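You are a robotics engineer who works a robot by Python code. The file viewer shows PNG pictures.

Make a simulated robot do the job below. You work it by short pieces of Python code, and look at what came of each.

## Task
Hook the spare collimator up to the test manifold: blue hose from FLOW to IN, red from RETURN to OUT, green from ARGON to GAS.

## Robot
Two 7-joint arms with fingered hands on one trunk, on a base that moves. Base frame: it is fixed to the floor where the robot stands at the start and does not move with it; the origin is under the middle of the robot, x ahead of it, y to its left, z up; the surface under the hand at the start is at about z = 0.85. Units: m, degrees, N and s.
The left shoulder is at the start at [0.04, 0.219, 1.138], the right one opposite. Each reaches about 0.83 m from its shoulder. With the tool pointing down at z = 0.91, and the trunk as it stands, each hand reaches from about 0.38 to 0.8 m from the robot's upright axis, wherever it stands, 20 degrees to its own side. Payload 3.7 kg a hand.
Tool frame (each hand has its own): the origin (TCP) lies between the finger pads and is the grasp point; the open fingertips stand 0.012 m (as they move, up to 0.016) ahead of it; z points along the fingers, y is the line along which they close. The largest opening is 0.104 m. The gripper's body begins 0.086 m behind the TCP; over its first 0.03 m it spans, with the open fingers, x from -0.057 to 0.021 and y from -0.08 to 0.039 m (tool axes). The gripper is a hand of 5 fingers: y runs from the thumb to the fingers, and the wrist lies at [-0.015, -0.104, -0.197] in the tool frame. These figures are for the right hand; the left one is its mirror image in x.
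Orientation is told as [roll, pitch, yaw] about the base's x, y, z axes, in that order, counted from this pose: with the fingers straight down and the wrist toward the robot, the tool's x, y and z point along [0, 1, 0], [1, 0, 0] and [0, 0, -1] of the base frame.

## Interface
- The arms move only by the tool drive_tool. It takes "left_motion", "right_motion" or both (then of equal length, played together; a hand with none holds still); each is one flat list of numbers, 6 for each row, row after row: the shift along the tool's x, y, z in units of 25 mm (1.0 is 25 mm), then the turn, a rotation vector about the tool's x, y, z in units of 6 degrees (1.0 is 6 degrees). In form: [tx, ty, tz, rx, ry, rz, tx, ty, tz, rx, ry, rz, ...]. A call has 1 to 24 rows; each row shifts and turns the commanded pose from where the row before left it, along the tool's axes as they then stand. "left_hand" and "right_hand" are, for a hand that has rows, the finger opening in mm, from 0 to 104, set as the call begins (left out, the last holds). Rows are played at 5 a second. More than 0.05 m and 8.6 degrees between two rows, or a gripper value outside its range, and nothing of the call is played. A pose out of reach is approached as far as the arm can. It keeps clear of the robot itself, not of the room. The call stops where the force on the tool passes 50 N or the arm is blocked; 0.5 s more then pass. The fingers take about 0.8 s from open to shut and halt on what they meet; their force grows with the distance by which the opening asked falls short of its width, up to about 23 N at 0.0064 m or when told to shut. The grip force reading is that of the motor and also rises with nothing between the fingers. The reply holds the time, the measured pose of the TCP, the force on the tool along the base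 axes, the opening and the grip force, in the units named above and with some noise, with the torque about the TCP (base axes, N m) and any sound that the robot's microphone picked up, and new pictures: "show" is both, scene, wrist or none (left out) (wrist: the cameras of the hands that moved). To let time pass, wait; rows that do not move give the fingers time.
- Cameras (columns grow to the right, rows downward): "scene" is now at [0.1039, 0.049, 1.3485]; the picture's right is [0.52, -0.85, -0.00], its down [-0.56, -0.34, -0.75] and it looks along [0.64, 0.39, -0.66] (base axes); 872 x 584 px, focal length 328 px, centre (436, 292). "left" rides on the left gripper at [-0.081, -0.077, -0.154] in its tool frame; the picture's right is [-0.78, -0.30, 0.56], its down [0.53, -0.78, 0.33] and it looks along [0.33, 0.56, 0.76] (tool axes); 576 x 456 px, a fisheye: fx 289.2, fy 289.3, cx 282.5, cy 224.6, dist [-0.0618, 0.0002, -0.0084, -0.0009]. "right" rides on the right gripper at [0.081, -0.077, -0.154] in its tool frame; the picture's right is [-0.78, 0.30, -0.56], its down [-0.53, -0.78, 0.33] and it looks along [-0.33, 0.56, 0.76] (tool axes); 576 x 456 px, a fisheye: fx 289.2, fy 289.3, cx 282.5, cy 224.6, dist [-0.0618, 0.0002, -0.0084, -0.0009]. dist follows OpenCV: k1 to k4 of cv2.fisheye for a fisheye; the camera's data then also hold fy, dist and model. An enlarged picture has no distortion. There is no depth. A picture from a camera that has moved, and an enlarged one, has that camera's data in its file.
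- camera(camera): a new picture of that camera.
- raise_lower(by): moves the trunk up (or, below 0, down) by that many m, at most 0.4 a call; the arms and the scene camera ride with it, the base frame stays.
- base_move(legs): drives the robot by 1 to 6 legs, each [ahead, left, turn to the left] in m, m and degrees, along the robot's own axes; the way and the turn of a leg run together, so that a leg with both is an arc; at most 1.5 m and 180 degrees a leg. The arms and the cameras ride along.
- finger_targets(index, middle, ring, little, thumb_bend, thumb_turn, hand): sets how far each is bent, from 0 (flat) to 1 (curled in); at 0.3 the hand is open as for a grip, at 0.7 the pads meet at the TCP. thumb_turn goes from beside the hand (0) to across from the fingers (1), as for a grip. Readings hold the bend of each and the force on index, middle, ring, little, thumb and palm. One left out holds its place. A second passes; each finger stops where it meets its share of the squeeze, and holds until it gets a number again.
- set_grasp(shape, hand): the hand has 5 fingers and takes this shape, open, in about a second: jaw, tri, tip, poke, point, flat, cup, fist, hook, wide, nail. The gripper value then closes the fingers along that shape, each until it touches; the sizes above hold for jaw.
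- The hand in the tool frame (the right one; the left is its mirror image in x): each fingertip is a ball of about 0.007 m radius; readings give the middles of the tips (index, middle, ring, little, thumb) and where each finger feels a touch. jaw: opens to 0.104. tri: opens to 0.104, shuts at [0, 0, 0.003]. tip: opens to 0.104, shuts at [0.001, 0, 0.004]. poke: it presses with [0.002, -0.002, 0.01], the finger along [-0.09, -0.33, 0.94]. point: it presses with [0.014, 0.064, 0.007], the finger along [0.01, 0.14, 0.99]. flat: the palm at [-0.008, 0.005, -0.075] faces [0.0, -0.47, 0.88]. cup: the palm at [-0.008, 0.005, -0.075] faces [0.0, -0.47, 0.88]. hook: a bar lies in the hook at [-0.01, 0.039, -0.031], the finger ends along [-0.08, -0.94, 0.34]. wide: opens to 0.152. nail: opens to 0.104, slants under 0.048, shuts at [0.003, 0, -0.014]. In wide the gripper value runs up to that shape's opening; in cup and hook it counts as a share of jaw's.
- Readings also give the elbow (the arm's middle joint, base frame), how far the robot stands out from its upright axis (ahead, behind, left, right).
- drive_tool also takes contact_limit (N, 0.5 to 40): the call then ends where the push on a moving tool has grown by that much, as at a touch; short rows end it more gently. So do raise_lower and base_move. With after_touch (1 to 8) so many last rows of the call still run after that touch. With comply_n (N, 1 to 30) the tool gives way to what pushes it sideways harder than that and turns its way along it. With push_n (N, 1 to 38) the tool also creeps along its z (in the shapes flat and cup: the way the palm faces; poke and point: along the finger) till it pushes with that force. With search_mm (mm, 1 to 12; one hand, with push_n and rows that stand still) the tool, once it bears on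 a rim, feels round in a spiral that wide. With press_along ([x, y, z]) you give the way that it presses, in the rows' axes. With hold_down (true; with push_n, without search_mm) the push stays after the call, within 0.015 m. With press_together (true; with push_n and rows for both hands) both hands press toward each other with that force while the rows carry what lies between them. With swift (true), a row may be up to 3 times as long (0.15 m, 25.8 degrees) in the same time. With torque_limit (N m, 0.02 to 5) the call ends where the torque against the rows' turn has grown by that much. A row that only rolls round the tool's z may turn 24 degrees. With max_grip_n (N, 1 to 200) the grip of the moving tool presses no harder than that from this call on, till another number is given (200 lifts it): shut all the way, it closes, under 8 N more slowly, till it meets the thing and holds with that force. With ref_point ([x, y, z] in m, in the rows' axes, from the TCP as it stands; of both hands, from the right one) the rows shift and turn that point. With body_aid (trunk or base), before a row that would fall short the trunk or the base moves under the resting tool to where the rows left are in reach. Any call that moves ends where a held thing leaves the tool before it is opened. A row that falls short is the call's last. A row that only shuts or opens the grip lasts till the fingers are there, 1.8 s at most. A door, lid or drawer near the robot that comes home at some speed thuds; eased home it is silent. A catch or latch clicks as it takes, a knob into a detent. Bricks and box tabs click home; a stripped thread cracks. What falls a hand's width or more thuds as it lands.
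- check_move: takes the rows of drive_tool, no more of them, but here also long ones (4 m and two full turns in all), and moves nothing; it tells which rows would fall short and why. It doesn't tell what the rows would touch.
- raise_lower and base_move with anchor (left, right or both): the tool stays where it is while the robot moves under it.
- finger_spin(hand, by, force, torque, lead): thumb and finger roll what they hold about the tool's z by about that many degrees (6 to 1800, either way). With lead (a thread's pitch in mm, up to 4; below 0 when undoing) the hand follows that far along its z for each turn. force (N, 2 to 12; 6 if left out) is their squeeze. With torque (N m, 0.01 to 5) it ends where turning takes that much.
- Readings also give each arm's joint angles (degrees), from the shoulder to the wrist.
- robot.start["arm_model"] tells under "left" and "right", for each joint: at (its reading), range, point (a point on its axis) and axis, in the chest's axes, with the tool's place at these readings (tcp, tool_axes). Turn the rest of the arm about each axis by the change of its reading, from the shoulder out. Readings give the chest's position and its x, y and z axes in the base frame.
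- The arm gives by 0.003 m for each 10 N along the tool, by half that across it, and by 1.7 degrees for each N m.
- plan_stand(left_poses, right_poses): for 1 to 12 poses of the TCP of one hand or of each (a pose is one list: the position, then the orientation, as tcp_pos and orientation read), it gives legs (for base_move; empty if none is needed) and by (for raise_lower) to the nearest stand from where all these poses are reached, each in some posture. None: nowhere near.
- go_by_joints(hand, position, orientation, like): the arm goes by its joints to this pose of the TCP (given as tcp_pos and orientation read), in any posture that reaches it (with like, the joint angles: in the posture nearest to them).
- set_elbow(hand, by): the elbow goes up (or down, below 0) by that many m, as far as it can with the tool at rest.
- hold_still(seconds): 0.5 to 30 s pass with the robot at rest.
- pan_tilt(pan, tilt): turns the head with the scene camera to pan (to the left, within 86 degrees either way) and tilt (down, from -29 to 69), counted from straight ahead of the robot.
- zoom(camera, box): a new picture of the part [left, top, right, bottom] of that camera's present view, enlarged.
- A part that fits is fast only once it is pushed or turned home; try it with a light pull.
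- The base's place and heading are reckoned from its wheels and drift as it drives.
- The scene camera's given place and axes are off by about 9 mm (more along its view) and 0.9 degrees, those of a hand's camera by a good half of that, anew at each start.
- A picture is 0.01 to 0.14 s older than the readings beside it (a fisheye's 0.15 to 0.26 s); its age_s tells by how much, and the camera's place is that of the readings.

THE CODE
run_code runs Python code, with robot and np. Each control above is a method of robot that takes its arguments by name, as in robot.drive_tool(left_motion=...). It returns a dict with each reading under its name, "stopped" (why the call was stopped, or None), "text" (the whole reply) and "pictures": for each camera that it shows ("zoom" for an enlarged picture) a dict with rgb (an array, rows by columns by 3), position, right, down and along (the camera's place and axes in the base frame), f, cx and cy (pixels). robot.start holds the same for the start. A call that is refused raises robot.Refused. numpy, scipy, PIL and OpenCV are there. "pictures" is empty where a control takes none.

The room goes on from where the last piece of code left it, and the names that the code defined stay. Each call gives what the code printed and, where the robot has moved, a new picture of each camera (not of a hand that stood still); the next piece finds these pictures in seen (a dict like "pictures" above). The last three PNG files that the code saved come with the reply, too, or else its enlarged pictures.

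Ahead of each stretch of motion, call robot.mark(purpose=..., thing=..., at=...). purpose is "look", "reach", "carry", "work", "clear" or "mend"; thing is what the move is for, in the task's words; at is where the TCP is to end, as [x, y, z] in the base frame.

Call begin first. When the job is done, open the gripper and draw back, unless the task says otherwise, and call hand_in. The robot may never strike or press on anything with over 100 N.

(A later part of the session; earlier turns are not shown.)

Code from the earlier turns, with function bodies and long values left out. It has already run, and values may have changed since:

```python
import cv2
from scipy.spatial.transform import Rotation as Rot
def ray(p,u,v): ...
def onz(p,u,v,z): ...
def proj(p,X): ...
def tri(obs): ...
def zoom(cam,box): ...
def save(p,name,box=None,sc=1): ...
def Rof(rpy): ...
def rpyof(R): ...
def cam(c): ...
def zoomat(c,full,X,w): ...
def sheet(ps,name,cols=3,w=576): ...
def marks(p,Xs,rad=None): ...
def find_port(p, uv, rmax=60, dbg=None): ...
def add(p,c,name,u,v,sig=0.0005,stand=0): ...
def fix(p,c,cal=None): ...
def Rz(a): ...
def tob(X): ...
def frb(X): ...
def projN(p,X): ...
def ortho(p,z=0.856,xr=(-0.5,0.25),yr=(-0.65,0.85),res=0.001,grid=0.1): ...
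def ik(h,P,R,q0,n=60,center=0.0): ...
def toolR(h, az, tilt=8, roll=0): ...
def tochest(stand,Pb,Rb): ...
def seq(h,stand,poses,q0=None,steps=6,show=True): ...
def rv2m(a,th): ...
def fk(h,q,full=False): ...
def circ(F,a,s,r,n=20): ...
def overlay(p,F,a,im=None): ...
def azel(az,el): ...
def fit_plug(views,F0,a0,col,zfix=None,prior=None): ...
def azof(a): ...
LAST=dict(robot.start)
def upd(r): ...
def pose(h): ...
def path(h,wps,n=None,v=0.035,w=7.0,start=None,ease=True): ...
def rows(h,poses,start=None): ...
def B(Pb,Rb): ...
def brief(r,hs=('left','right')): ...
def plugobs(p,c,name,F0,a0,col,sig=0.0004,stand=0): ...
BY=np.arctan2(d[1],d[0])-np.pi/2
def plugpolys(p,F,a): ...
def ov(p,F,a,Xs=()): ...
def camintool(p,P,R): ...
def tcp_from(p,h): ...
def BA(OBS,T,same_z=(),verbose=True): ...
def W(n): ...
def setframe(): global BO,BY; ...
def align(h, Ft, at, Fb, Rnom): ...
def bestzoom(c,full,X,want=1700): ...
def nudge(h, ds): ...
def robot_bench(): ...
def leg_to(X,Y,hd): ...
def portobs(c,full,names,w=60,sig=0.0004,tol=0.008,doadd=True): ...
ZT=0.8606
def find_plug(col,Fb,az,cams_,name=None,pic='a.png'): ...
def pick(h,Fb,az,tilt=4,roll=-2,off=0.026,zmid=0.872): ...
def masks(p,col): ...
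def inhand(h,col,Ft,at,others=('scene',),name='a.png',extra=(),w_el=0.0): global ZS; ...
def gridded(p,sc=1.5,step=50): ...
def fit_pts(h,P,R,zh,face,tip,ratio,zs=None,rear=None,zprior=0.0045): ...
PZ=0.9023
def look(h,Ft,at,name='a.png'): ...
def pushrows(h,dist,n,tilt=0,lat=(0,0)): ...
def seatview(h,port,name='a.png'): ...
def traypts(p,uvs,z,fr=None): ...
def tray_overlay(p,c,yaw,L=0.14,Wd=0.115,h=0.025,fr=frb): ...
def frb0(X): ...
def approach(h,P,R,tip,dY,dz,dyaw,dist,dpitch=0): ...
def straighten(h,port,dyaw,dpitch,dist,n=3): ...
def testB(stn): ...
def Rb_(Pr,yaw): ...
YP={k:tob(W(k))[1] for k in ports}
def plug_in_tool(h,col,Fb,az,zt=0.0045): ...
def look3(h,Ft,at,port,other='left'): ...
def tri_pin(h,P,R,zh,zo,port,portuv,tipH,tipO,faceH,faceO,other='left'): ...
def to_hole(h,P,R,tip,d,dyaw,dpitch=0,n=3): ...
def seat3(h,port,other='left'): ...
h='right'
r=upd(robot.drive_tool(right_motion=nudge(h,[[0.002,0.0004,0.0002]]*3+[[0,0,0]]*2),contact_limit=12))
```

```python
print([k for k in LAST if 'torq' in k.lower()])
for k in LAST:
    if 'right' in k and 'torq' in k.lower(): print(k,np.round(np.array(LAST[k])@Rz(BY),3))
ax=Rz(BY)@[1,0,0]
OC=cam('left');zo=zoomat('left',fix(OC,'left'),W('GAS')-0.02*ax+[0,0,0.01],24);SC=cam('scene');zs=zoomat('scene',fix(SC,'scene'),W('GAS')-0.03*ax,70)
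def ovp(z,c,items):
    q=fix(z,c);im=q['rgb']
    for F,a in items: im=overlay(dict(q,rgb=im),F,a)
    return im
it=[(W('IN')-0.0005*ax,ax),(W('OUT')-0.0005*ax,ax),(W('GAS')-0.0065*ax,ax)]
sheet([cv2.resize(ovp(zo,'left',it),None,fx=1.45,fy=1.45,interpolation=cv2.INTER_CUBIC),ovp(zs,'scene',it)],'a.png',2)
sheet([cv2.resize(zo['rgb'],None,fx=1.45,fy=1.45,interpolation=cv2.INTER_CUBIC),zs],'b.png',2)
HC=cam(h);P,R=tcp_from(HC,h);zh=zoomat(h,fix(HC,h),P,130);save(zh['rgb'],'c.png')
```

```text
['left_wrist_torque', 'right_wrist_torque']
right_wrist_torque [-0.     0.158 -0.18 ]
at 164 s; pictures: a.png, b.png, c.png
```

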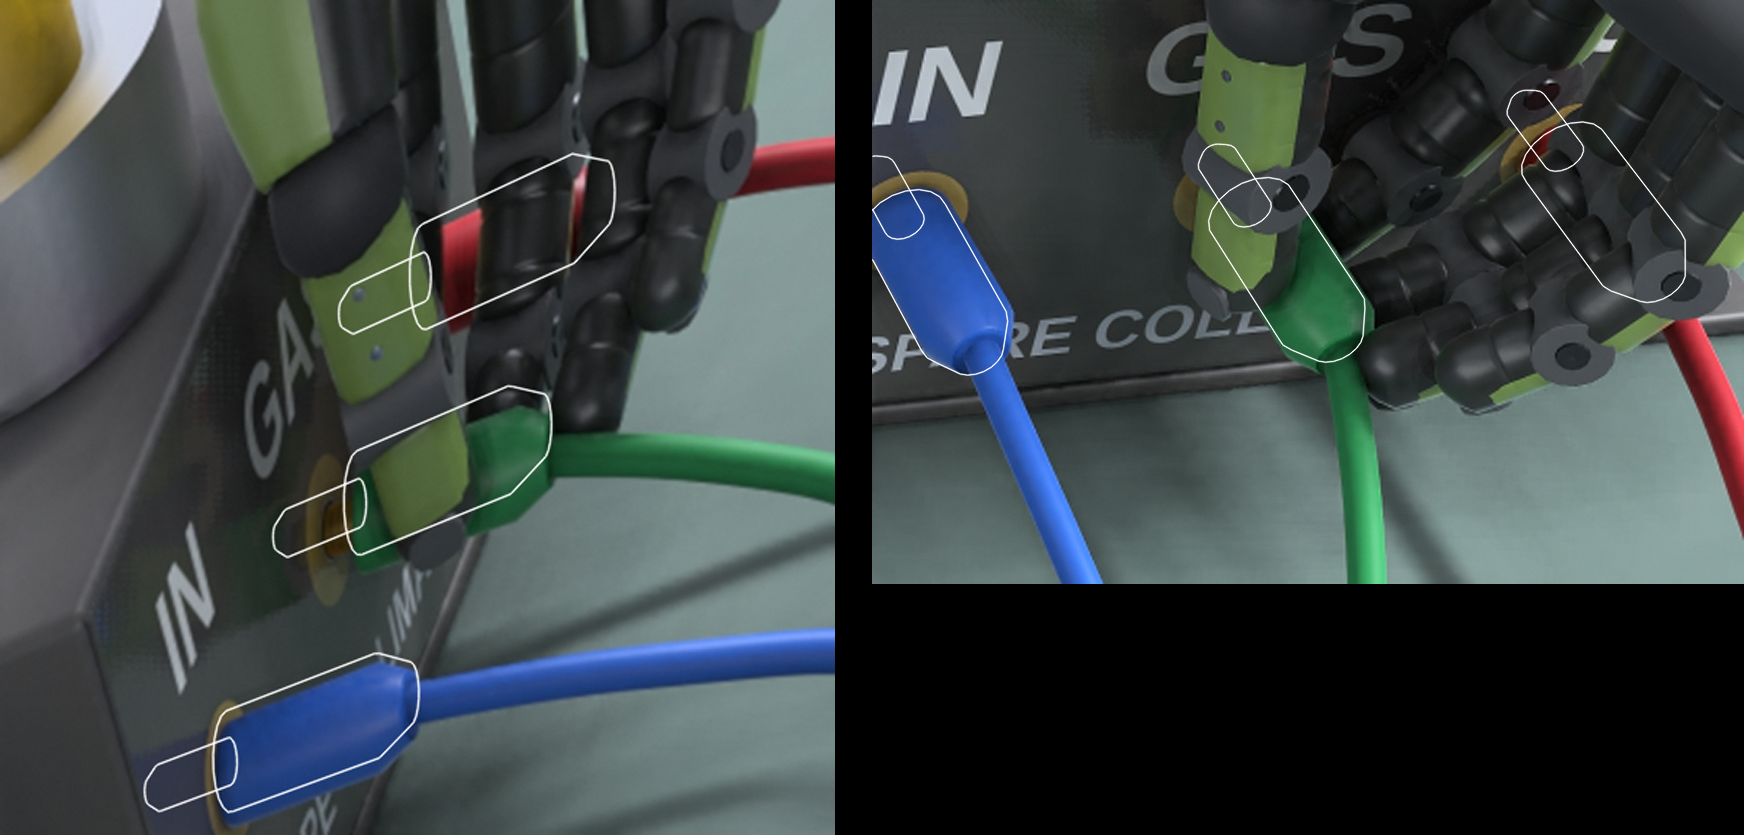

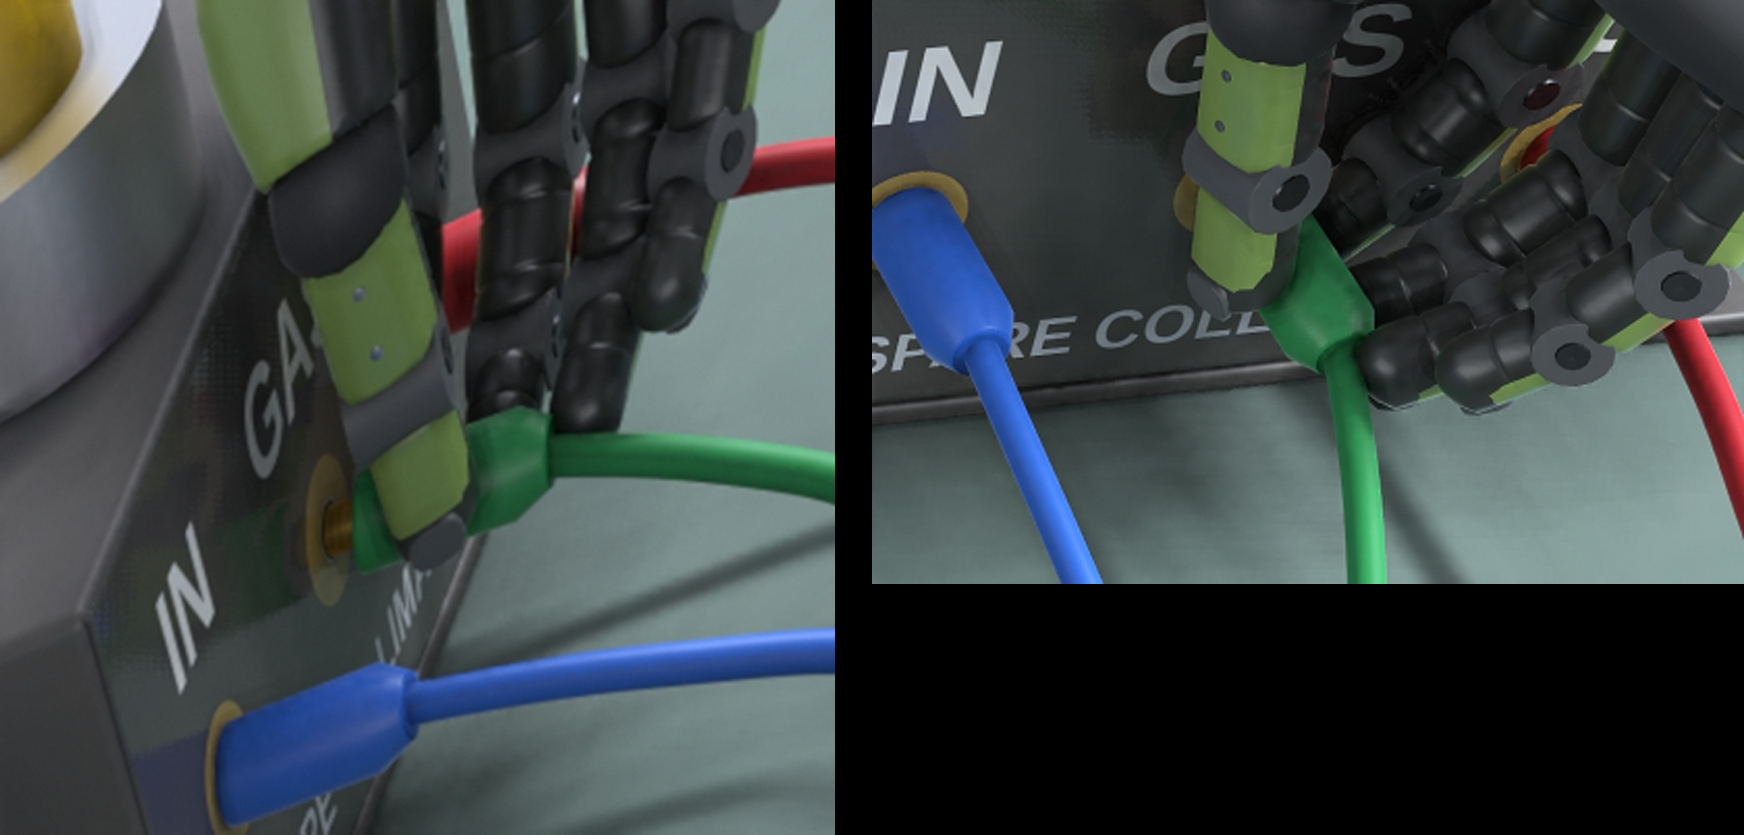

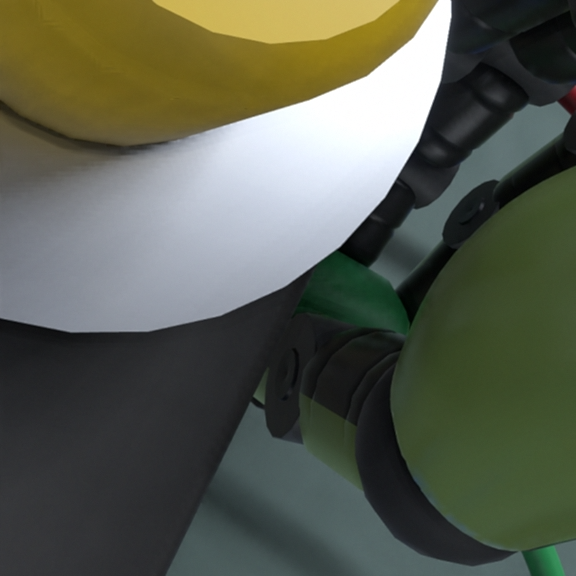

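```python
P,R=pose(h);piv=W('GAS')+Rz(BY)@[0.002,0,0];ps=[]
for k in range(1,5):
    f=k/4;Q=Rz(np.radians(-2.5*f))@Rot.from_rotvec(Rz(BY)@[0,np.radians(0.8*f),0]).as_matrix()
    ps.append((piv+Q@(P-piv)+Rz(BY)@np.array([0,0.0015,0.001])*f,Q@R))
r=upd(robot.drive_tool(right_motion=rows(h,ps+[ps[-1]]*2)));brief(r,[h]);print(np.round(np.array(r['right_wrist_torque'])@Rz(BY),3))
seat3(h,'GAS')
```

```text
t 164.9 stopped None
right bench [-0.0147 -0.3105  0.9037] rpy [3.8, 14.9, -72.0] F [-23.5  -3.5   0.2] w 0.0075 ff [17.1, 8.8, 2.3, 0.0, 21.6, 0.0] q [106.4, 51.0, -120.7, 79.2, -96.5, 84.9, -52.8]
left_mean force : [0.0, 0.54, 0.23]
right_mean force : [-22.0, -11.31, 0.42]
right_touch : [[0.0072, 0.0092, 0.0038], [-0.0119, 0.0087, 0.0058], [-0.0233, 0.0062, 0.0016], None, [-0.0062, -0.0068, 0.0022]]
right joints allow a turn about the tool's z of : [60.0, -90.0]
[ 0.009  0.092 -0.21 ]
at 165 s; pictures: scene, a.png
```

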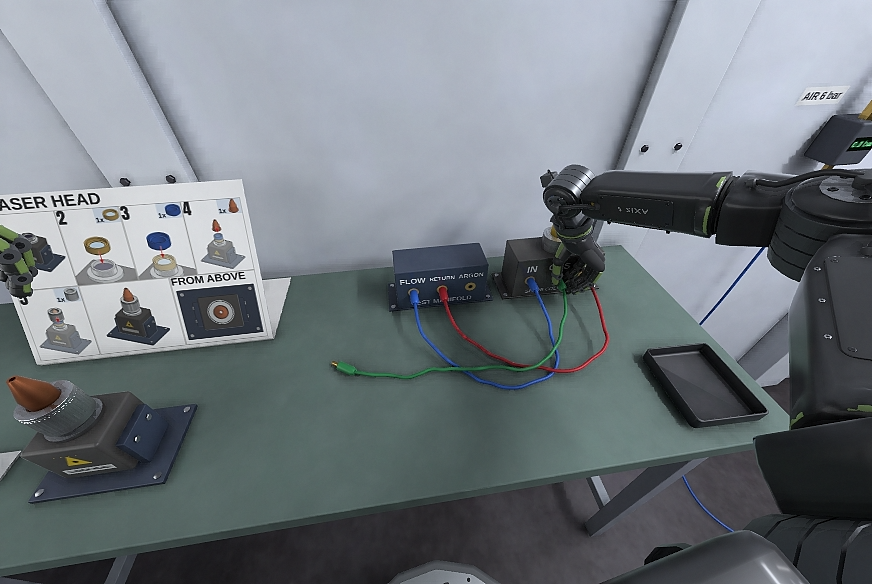

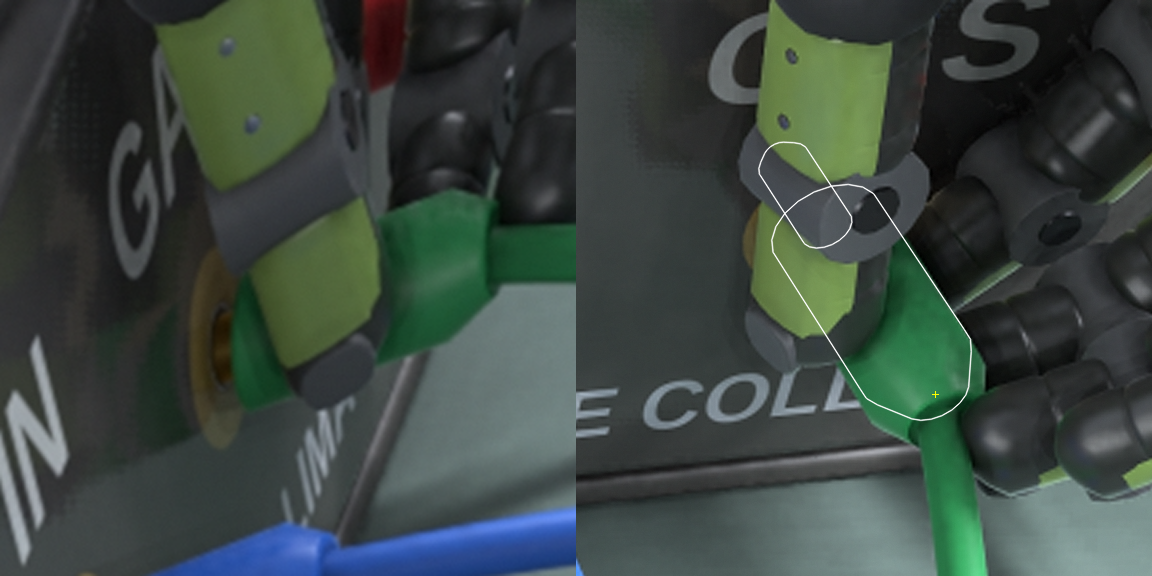

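```python
robot.mark(purpose='mend',thing='green plug at GAS: new grip after it slid in the fingers',at=[float(x) for x in np.round(frb([-0.024,-0.311,0.903]),3)])
r=upd(robot.drive_tool(right_motion=nudge(h,[[-0.0045,-0.0012,-0.0004]]*3)));brief(r,[h])
r=upd(robot.drive_tool(right_motion=nudge(h,[[0,0,0],[-0.004,-0.0003,0],[-0.004,0,0],[0,0,0]]),right_hand=24));brief(r,[h])
seat3(h,'GAS')
```

```text
t 165.9 stopped None
right bench [-0.0159 -0.3105  0.9043] rpy [4.5, 14.9, -71.2] F [-1.7 -0.2  0.1] w 0.0075 ff [12.6, 7.5, 0.4, 0.1, 23.3, 0.0] q [107.3, 52.9, -120.7, 82.5, -97.9, 84.5, -51.5]
right_touch : [[0.0079, 0.0097, 0.0038], [-0.0098, 0.0092, 0.0043], [-0.0219, 0.005, 0.0021], None, [-0.005, -0.007, 0.0023]]
right joints allow a turn about the tool's z of : [70.0, -90.0]
t 167.6 stopped None
right bench [-0.0245 -0.3109  0.9039] rpy [4.9, 14.9, -71.1] F [ 0.  -0.3  0. ] w 0.0246 ff [0.1, 0.0, 0.1, 0.0, 0.0, 0.0] q [107.9, 54.3, -120.9, 85.1, -98.6, 84.7, -50.3]
right joints allow a turn about the tool's z of : [80.0, -90.0]
at 168 s; pictures: scene, right, left, a.png
```

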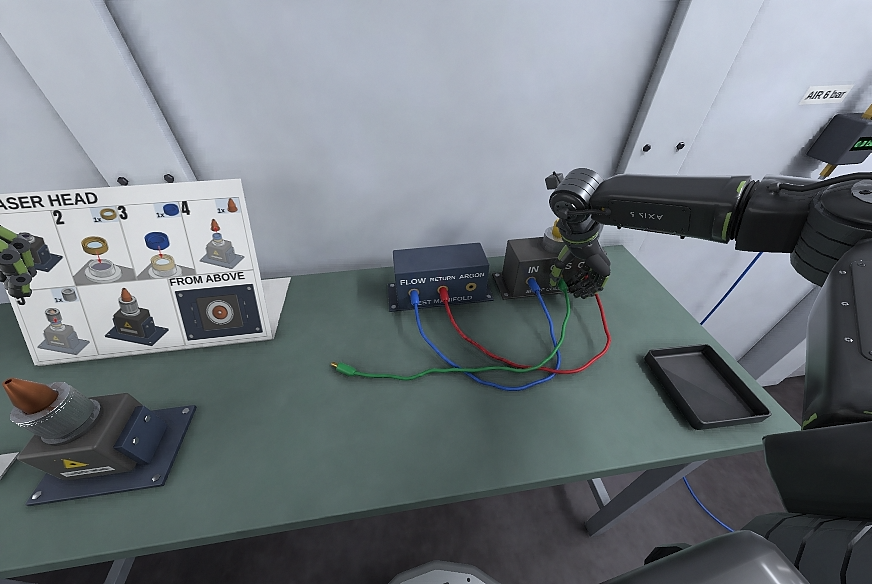

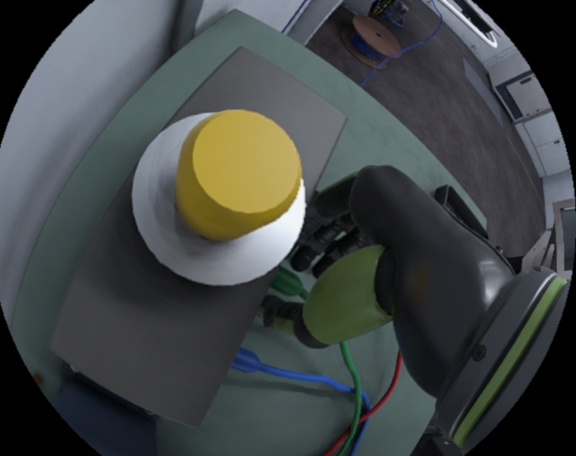

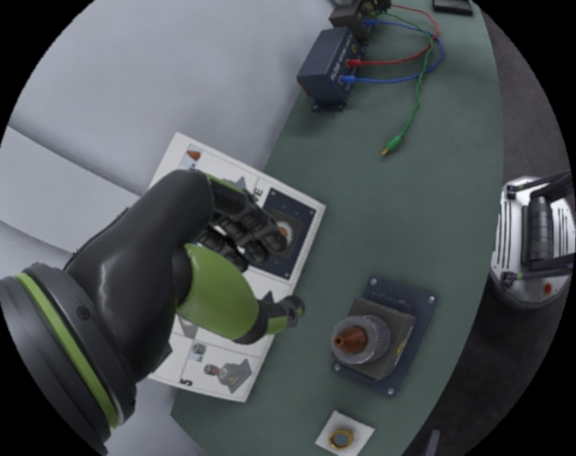

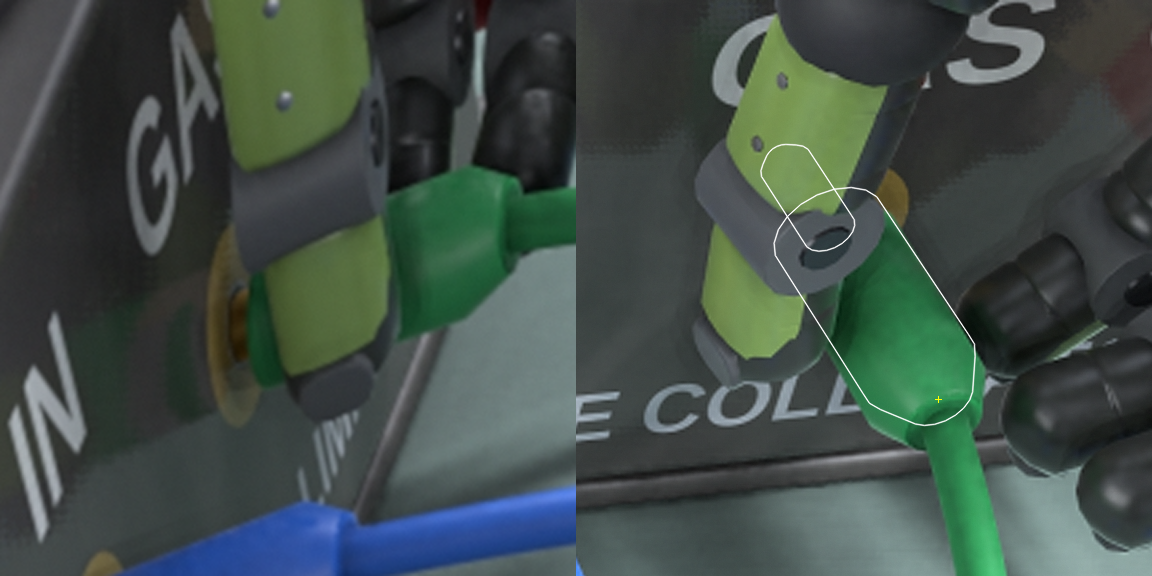

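```python
r=upd(robot.drive_tool(right_motion=[0]*36,right_hand=0));brief(r,[h]);print(np.round(np.array(r['right_wrist_torque'])@Rz(BY),3))
robot.mark(purpose='work',thing='green plug into GAS',at=[float(x) for x in np.round(frb([-0.018,YP['GAS'],0.904]),3)])
r=upd(robot.drive_tool(right_motion=pushrows(h,0.0165,6,0,(0.002,0)),contact_limit=32));brief(r,[h]);print(np.round(np.array(r['right_wrist_torque'])@Rz(BY),3))
seat3(h,'GAS')
```

```text
t 169.8 stopped None
right bench [-0.0249 -0.3102  0.9039] rpy [4.7, 14.8, -71.1] F [-0.9  0.6 -0.6] w 0.01 ff [12.2, 7.1, 0.0, 0.0, 20.9, 0.0] q [107.9, 54.3, -120.9, 85.1, -98.6, 84.7, -50.3]
left_mean force : [0.07, -0.12, 0.27]
right_mean force : [-0.99, 0.35, 0.24]
right_touch : [[0.0061, 0.0085, 0.0042], [-0.0087, 0.0094, 0.0043], None, None, [-0.0001, -0.0051, 0.0026]]
right joints allow a turn about the tool's z of : [80.0, -90.0]
[-0.047  0.016  0.01 ]
t 171.6 stopped None
right bench [-0.0169 -0.3101  0.9027] rpy [4.2, 14.7, -71.7] F [-17.8  -0.7   2.9] w 0.0099 ff [13.0, 7.9, 0.0, 0.0, 21.6, 0.0] q [106.5, 51.8, -120.3, 80.5, -97.4, 84.8, -52.4]
left_mean force : [-0.27, 0.13, 0.04]
right_mean force : [-17.02, -6.75, 2.13]
right_touch : [[0.0048, 0.0089, 0.0039], [-0.0115, 0.0087, 0.0043], None, None, [-0.0036, -0.006, 0.0032]]
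right joints allow a turn about the tool's z of : [70.0, -90.0]
heard : snap
[-0.006  0.076 -0.11 ]
at 172 s; pictures: scene, right, a.png
```

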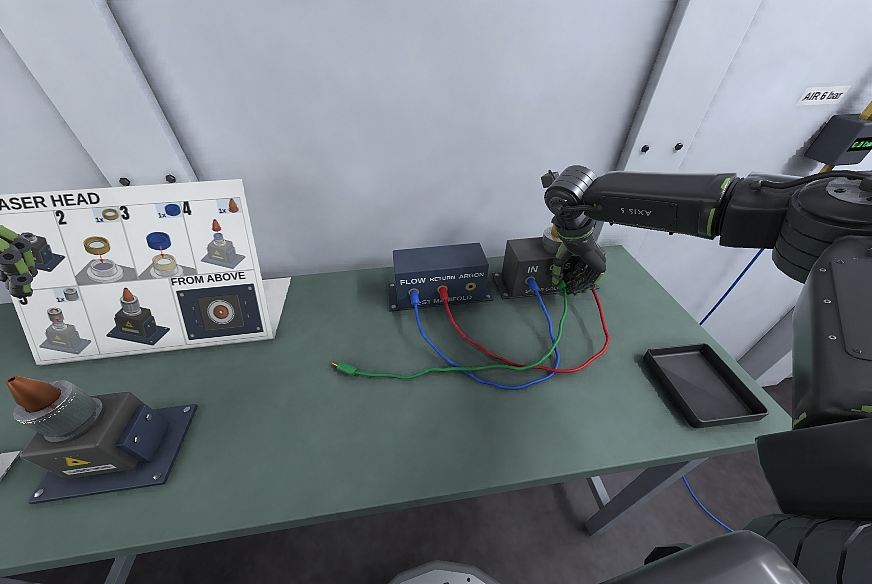

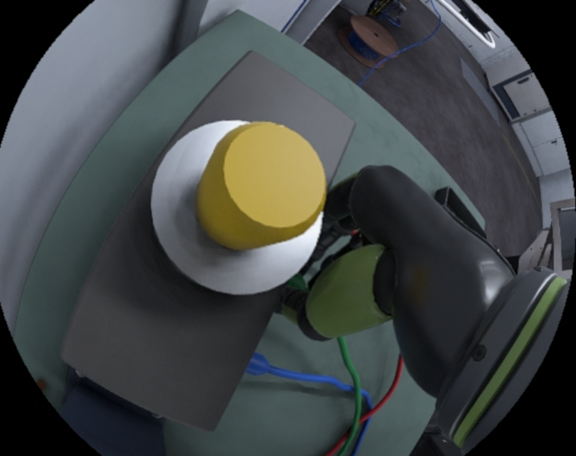

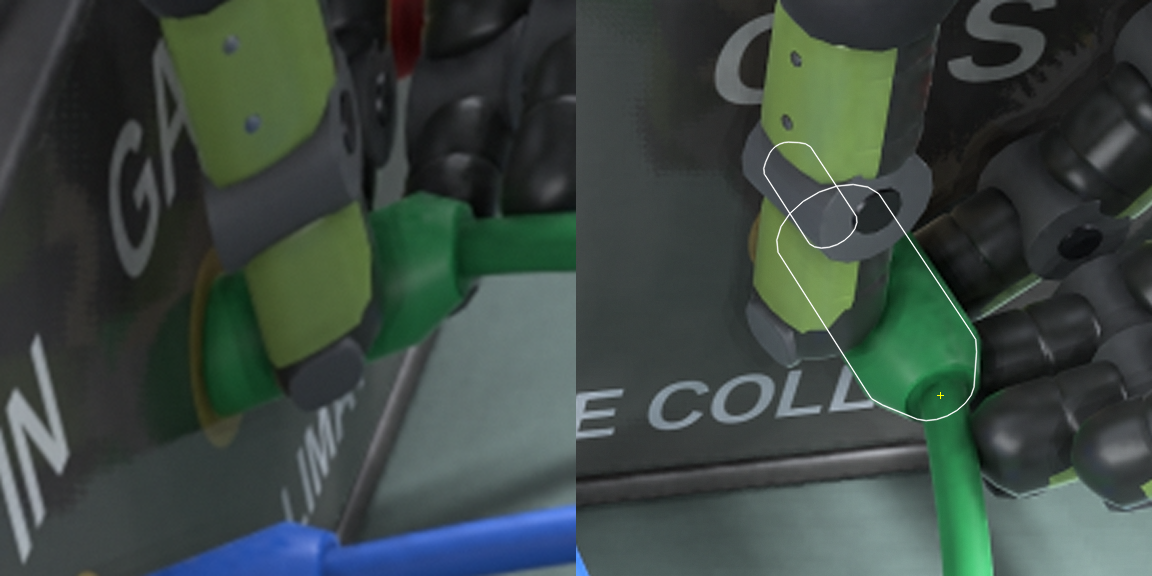

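```python
r=upd(robot.drive_tool(right_motion=nudge(h,[[-0.0034,-0.0003,0]]*4+[[0,0,0]]*2)));brief(r,[h])
seat3(h,'GAS')
SC=cam('scene');q=fix(SC,'scene');f0=tob(onz(q,339,367,ZT));r0=tob(onz(q,356,372,ZT));print(f0,r0,np.degrees(np.arctan2(*(f0-r0)[1::-1])))
res=find_plug('green',f0[:2],np.degrees(np.arctan2(*(f0-r0)[1::-1])),['scene','left'],pic='b.png')
```

```text
t 173.1 stopped None
right bench [-0.0196 -0.3096  0.9036] rpy [5.0, 14.9, -71.0] F [ 3.7 -0.2  1.1] w 0.0094 ff [11.9, 6.5, 0.0, 0.1, 20.6, 0.0] q [107.4, 53.9, -120.3, 84.2, -98.8, 84.6, -50.7]
left_mean force : [0.06, 0.16, 0.03]
right_mean force : [3.0, 0.99, 1.32]
right_touch : [[0.0073, 0.0091, 0.004], [-0.0093, 0.0091, 0.0044], None, None, [-0.0011, -0.0058, 0.0033]]
right joints allow a turn about the tool's z of : [80.0, -90.0]
[-0.1305  0.1486  0.8606] [-0.1457  0.1181  0.8606] 63.65502189900763
scene 1959 [-0.1304  0.148   0.8606] [57.1  0. ]
left 2076 [-0.1317  0.149   0.8606] [57.2  0. ]
at 173 s; pictures: scene, right, a.png, b.png
```

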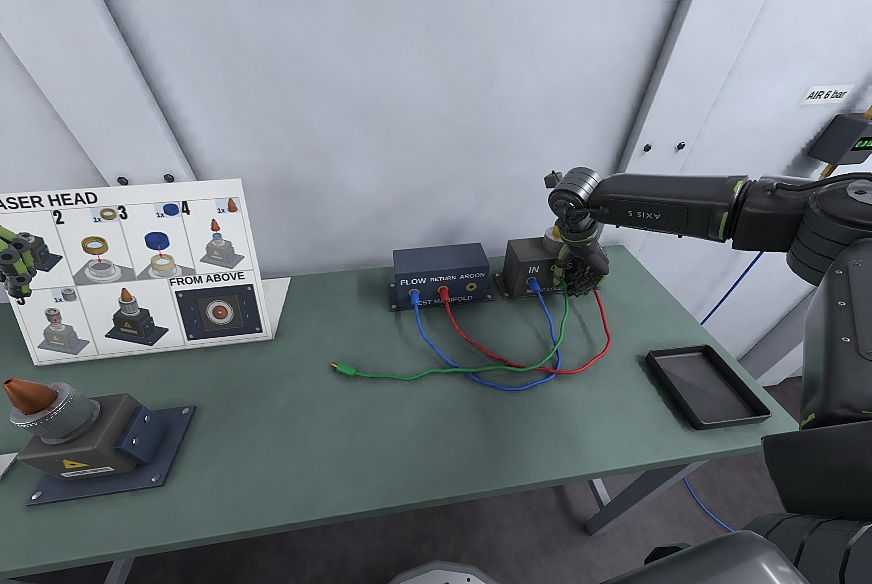

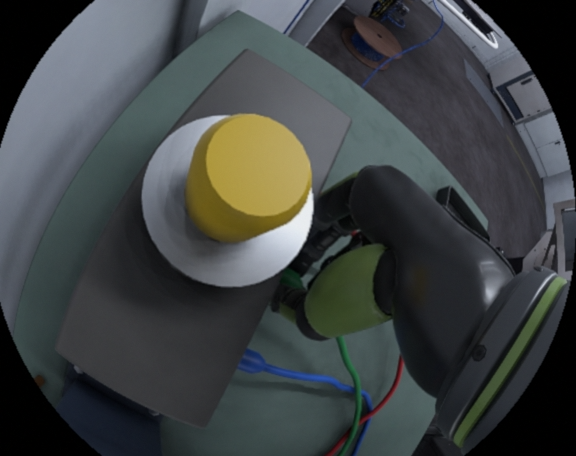

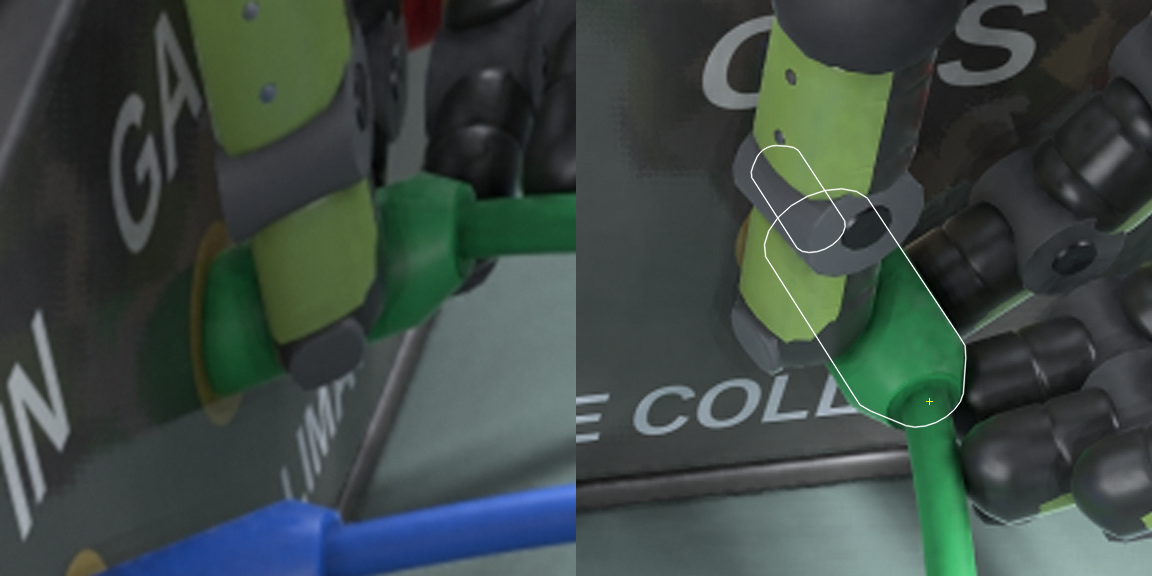

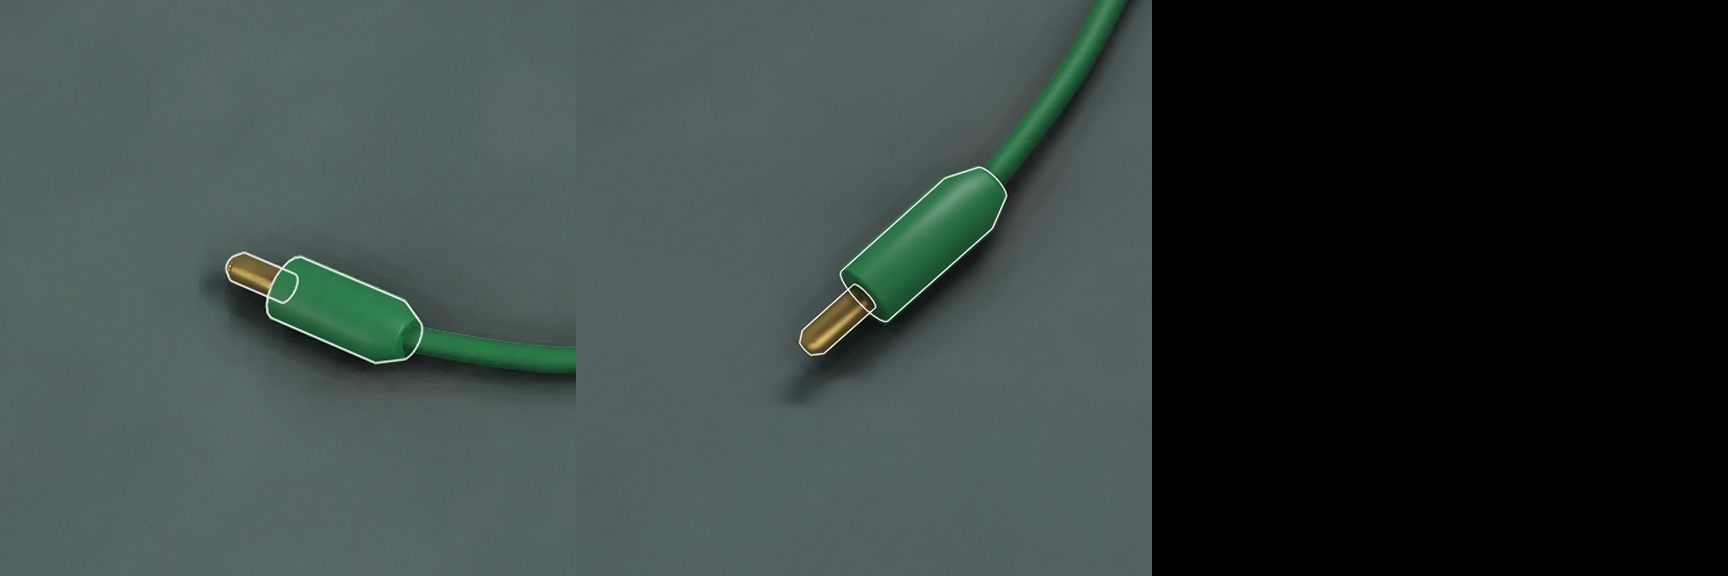

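```python
Fb=np.array([-0.131,0.1485,ZT]);az=57.1
G=Fb-0.0195*azel(az,0);Rg=toolR(h,az,4,-2)
P,R=pose(h);P1=P+Rz(BY)@[0.0015,0,0]
P2=P1-0.045*R[:,2]+Rz(BY)@[-0.004,0,0]
up=[(P1,R),(P1,R),(P1+(P2-P1)*0.35,R),(P2,R)]
rest=path(h,[B([-0.075,-0.22,0.995],toolR(h,10,5,10)),B([-0.13,-0.02,0.995],toolR(h,36,4,3)),B([G[0],G[1]-0.012,0.95],toolR(h,az-2,4,-2)),B([G[0],G[1],0.91],Rg)],v=0.038,w=7.5,start=(P2,R))
mm=rows(h,up+rest+[rest[-1]]*2);print(len(mm)/6)
c=robot.check_move(right_motion=mm);print(c['text'])
if 'every row is in reach' in c['text']:
    robot.mark(purpose='reach',thing='other plug of the green hose',at=[float(x) for x in np.round(frb([G[0],G[1],0.864]),3)])
    r=upd(robot.drive_tool(right_motion=mm,right_hand=32));brief(r,[h])
    res=find_plug('green',Fb[:2],az,['right','scene','left'],pic='a.png')
```

```text
22.0
every row is in reach
right fingertips at the last pose, as now bent (base frame): [[0.488, 0.091, 0.907], [0.484, 0.073, 0.904], [0.474, 0.058, 0.907], [0.47, 0.043, 0.919], [0.463, 0.089, 0.907]]
t 178.4 stopped None
right bench [-0.1411  0.1318  0.9087] rpy [3.8, -1.8, -14.8] F [1.1 0.2 0.1] w 0.033 ff [0.0, 0.0, 0.0, 0.1, 0.0, 0.0] q [99.1, -1.6, -106.1, 92.8, -111.3, 98.6, -43.6]
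left_mean force : [0.02, 0.11, -0.06]
right_mean force : [-0.1, 0.14, -0.08]
right joints allow a turn about the tool's z of : [240.0, -100.0]
right 1543 [-0.1306  0.149   0.8606] [57.  0.]
scene 1959 [-0.1325  0.1411  0.8606] [49.7  0. ]
left 2073 [-0.1314  0.1511  0.8606] [56.6  0. ]
at 178 s; pictures: scene, right, a.png
```

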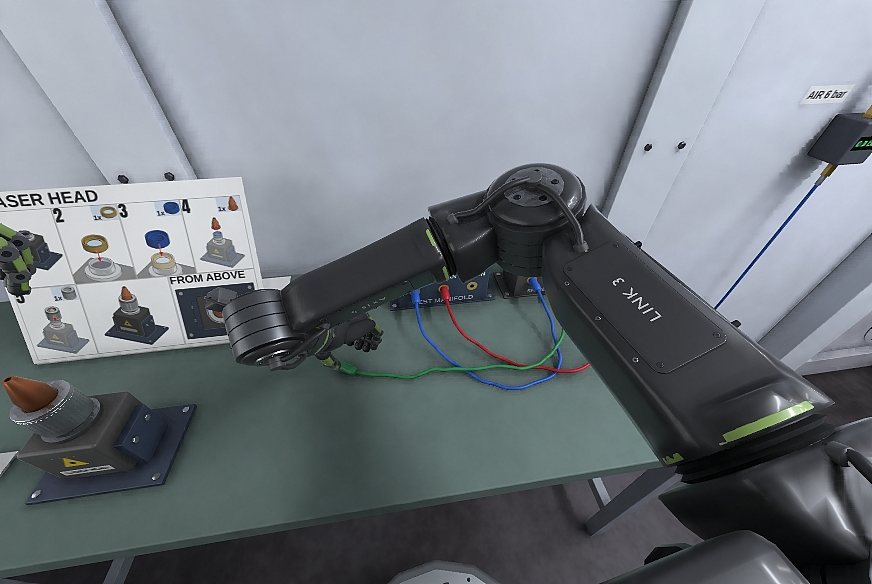

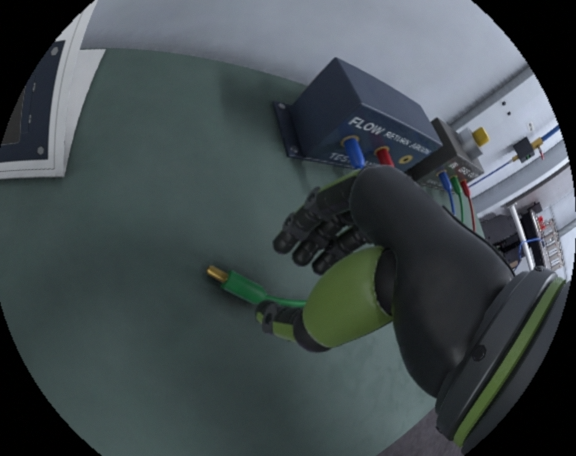

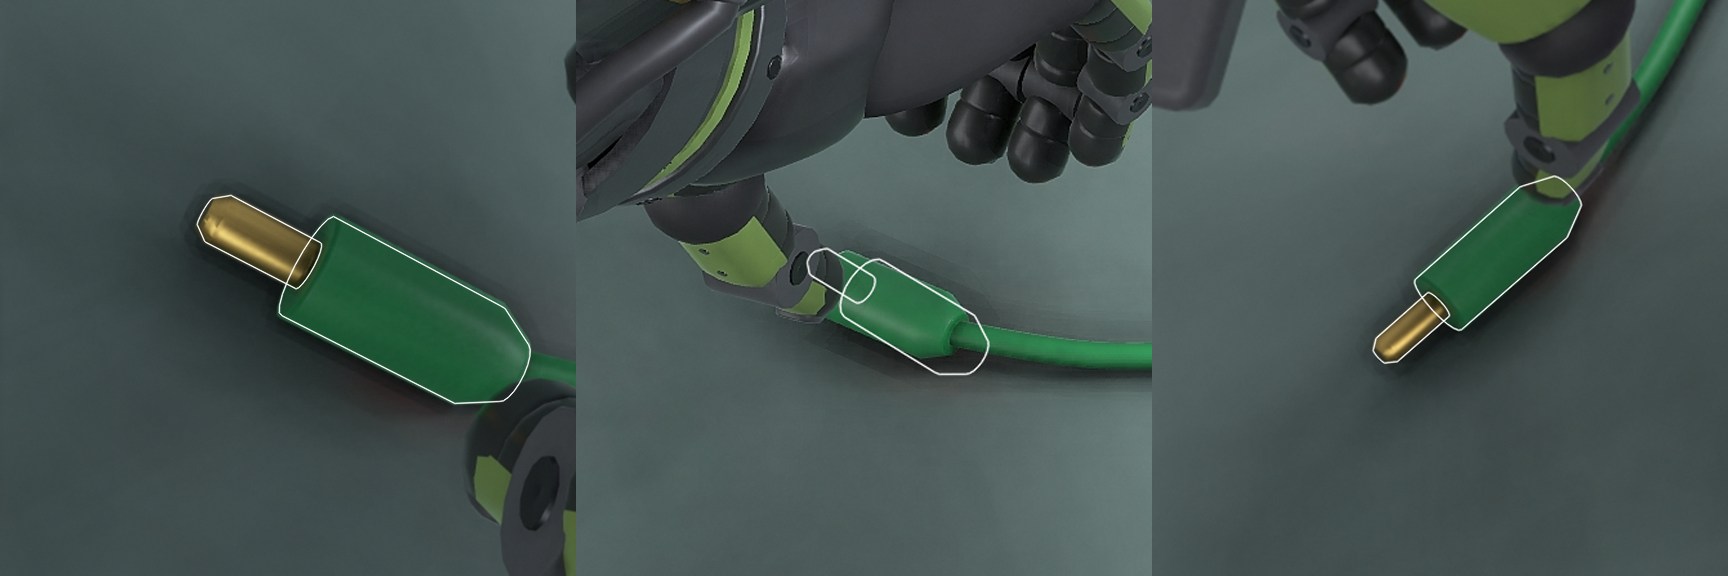

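```python
Fb=np.array([-0.1307,0.1492,ZT]);az=57.0
r=pick(h,Fb,az,off=0.0195,zmid=0.870)
Ft2,at2=plug_in_tool(h,'green',Fb,az)
```

```text
t 181.2 stopped stopped in row 5 (right hand): the force on the tool changed by as much as was asked; the commanded pose now lies on the row's line, as far along as the tool got
right bench [-0.1404  0.1351  0.8627] rpy [4.5, -2.2, -14.4] F [0.2 1.2 0.6] w 0.0331 ff [0.0, 0.1, 0.1, 0.1, 0.8, 0.1] q [90.4, -1.4, -104.9, 91.4, -120.6, 100.0, -43.7]
right_touch : [None, None, None, None, [-0.0029, -0.0263, 0.0125]]
right joints allow a turn about the tool's z of : [240.0, -100.0]
stopped in row 5 (right hand) : the force on the tool changed by as much as was asked; the commanded pose now lies on the row's line, as far along as the tool got
aim [-0.1413  0.1328  0.8606]
plug in tool [ 0.0198 -0.0012  0.004 ] [ 0.0196 -0.0009  0.0045] [ 0.9971 -0.0021  0.0758]
at 181 s; pictures: scene, right, a.png
```

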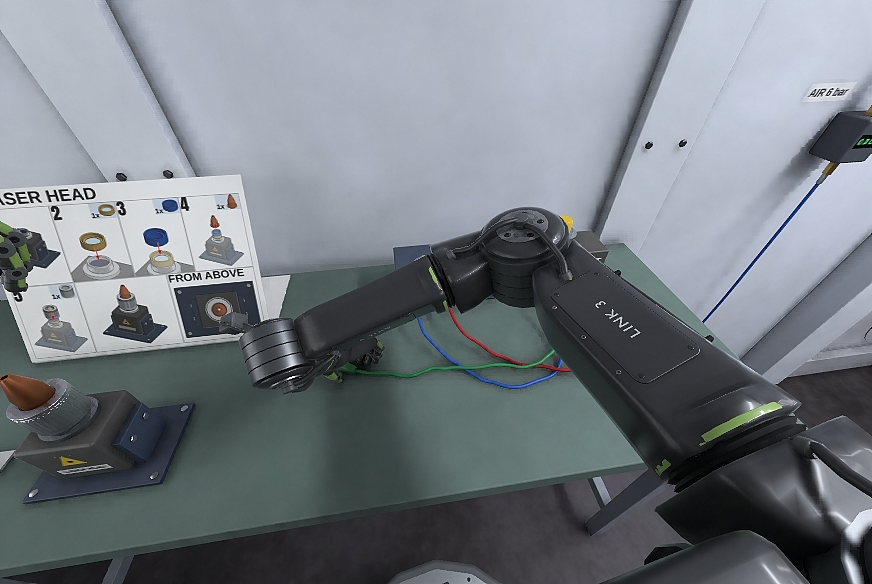

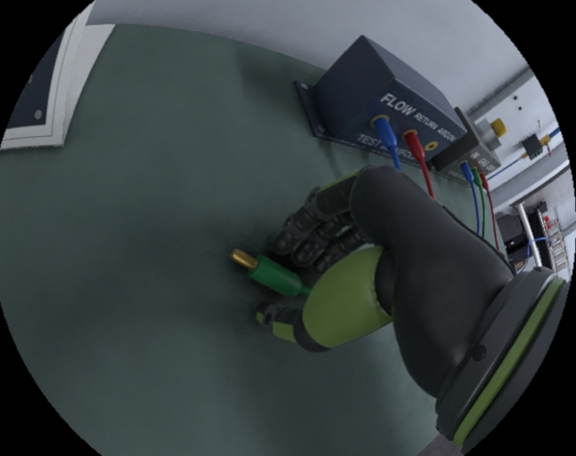

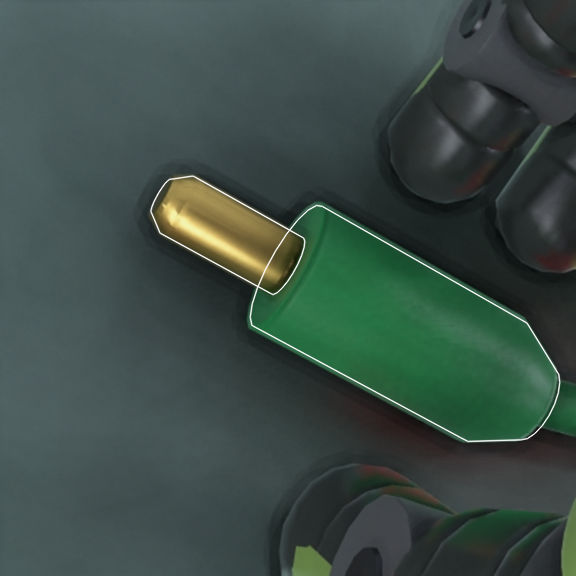

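```python
r=upd(robot.drive_tool(right_motion=nudge(h,[[0,0,-0.001]])+[0]*30,right_hand=0));brief(r,[h])
Ft2,at2=plug_in_tool(h,'green',Fb,az,zt=0.0035)
```

```text
t 182.9 stopped None
right bench [-0.1411  0.1356  0.8625] rpy [4.4, -2.2, -14.4] F [-0.7  0.8  3.1] w 0.0084 ff [12.6, 6.9, 0.0, 0.1, 21.2, 0.0] q [90.4, -1.4, -105.0, 91.5, -120.6, 100.1, -43.7]
left_mean force : [-0.22, -0.01, -0.02]
right_mean force : [-0.73, 0.07, 2.56]
right_touch : [[0.006, 0.0092, 0.0053], [-0.0086, 0.0077, 0.0036], None, None, [0.0, -0.0067, 0.004]]
right joints allow a turn about the tool's z of : [240.0, -100.0]
plug in tool [0.0202 0.0001 0.0053] [ 0.0209 -0.0007  0.0035] [0.997  0.012  0.0762]
at 183 s; pictures: scene, right, a.png
```

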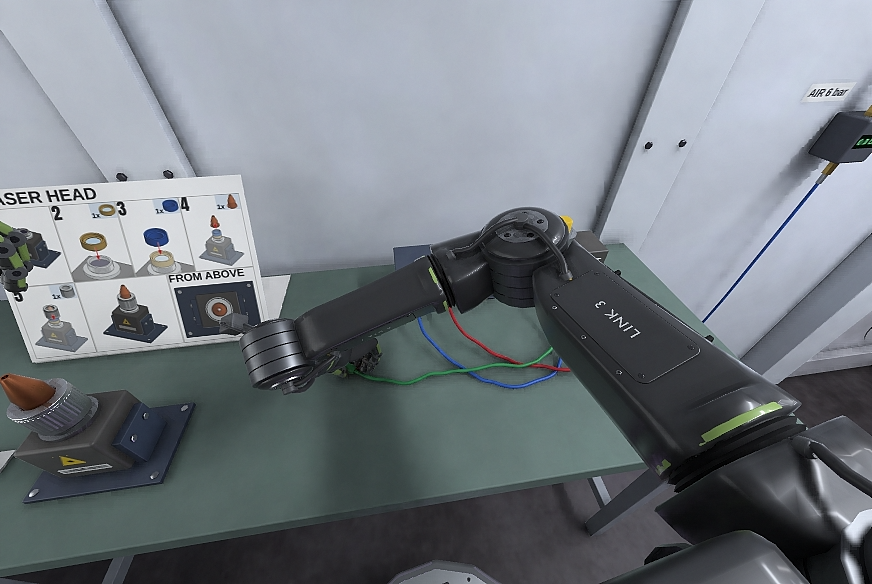

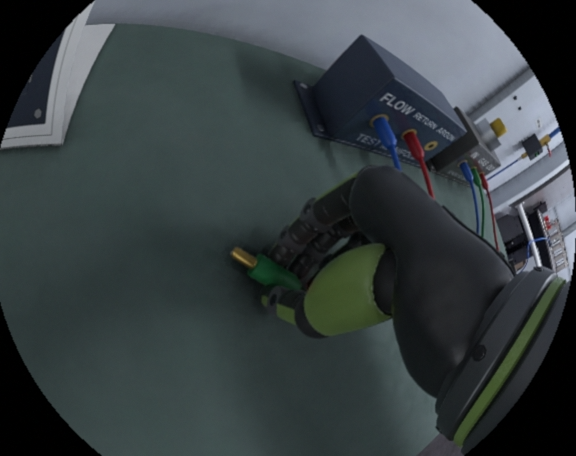

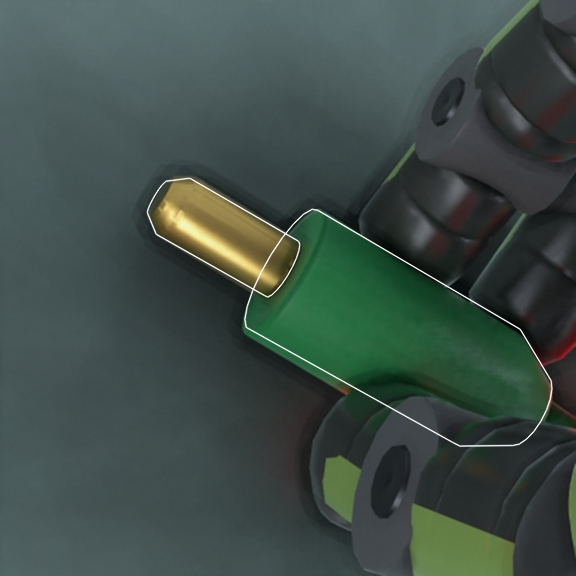

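```python
Ft2=np.array([0.0203,0.0,0.0048]);at2=np.array([0.997,0.012,0.072])
fin=align(h,Ft2,at2,[-0.037,YP['ARGON'],PZ-0.0005],toolR(h,0,4,15))
WB=[([-0.142,0.118,0.915],(53,4,0)),([-0.13,0.005,0.965],(27,4,8)),([-0.088,-0.10,0.95],(5,4,14))]
ps=path(h,[B(p,toolR(h,*o)) for p,o in WB]+[fin],v=0.034,w=7.0);print(len(ps))
mm=rows(h,ps+[fin]*2);c=robot.check_move(right_motion=mm);print(c['text'])
if 'every row is in reach' in c['text']:
    robot.mark(purpose='carry',thing='green hose plug to ARGON',at=[float(x) for x in np.round(fin[0],3)])
    r=upd(robot.drive_tool(right_motion=mm));brief(r,[h])
    P,R,zh,zo,zs=look3(h,Ft2,at2,'ARGON')
```

```text
13
every row is in reach
right fingertips at the last pose, as now bent (base frame): [[0.644, -0.137, 0.897], [0.628, -0.142, 0.896], [0.612, -0.144, 0.898], [0.598, -0.153, 0.911], [0.631, -0.116, 0.904]]
t 186.2 stopped None
right bench [-0.0561 -0.1243  0.9045] rpy [4.6, 15.1, -69.8] F [ 0.3  0.5 -0.3] w 0.0064 ff [12.4, 6.5, 0.0, 0.1, 20.4, 0.0] q [102.7, 35.7, -110.5, 92.3, -94.2, 94.0, -27.1]
left_mean force : [0.06, 0.05, -0.14]
right_mean force : [-0.12, 0.05, -0.66]
right_touch : [[0.0069, 0.0085, 0.0062], [-0.0089, 0.0083, 0.0051], None, None, [0.0001, -0.0067, 0.0045]]
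right joints allow a turn about the tool's z of : [230.0, -120.0]
TCP cam [-0.0561 -0.1245  0.9055] read [-0.0561 -0.1243  0.9045] front [-0.0355 -0.123   0.9025] tip [-0.0195 -0.1227  0.9026] [1.  0.3] port [-0.0002 -0.12    0.9017] 2148.8
at 186 s; pictures: scene, right, a.png, b.png
```

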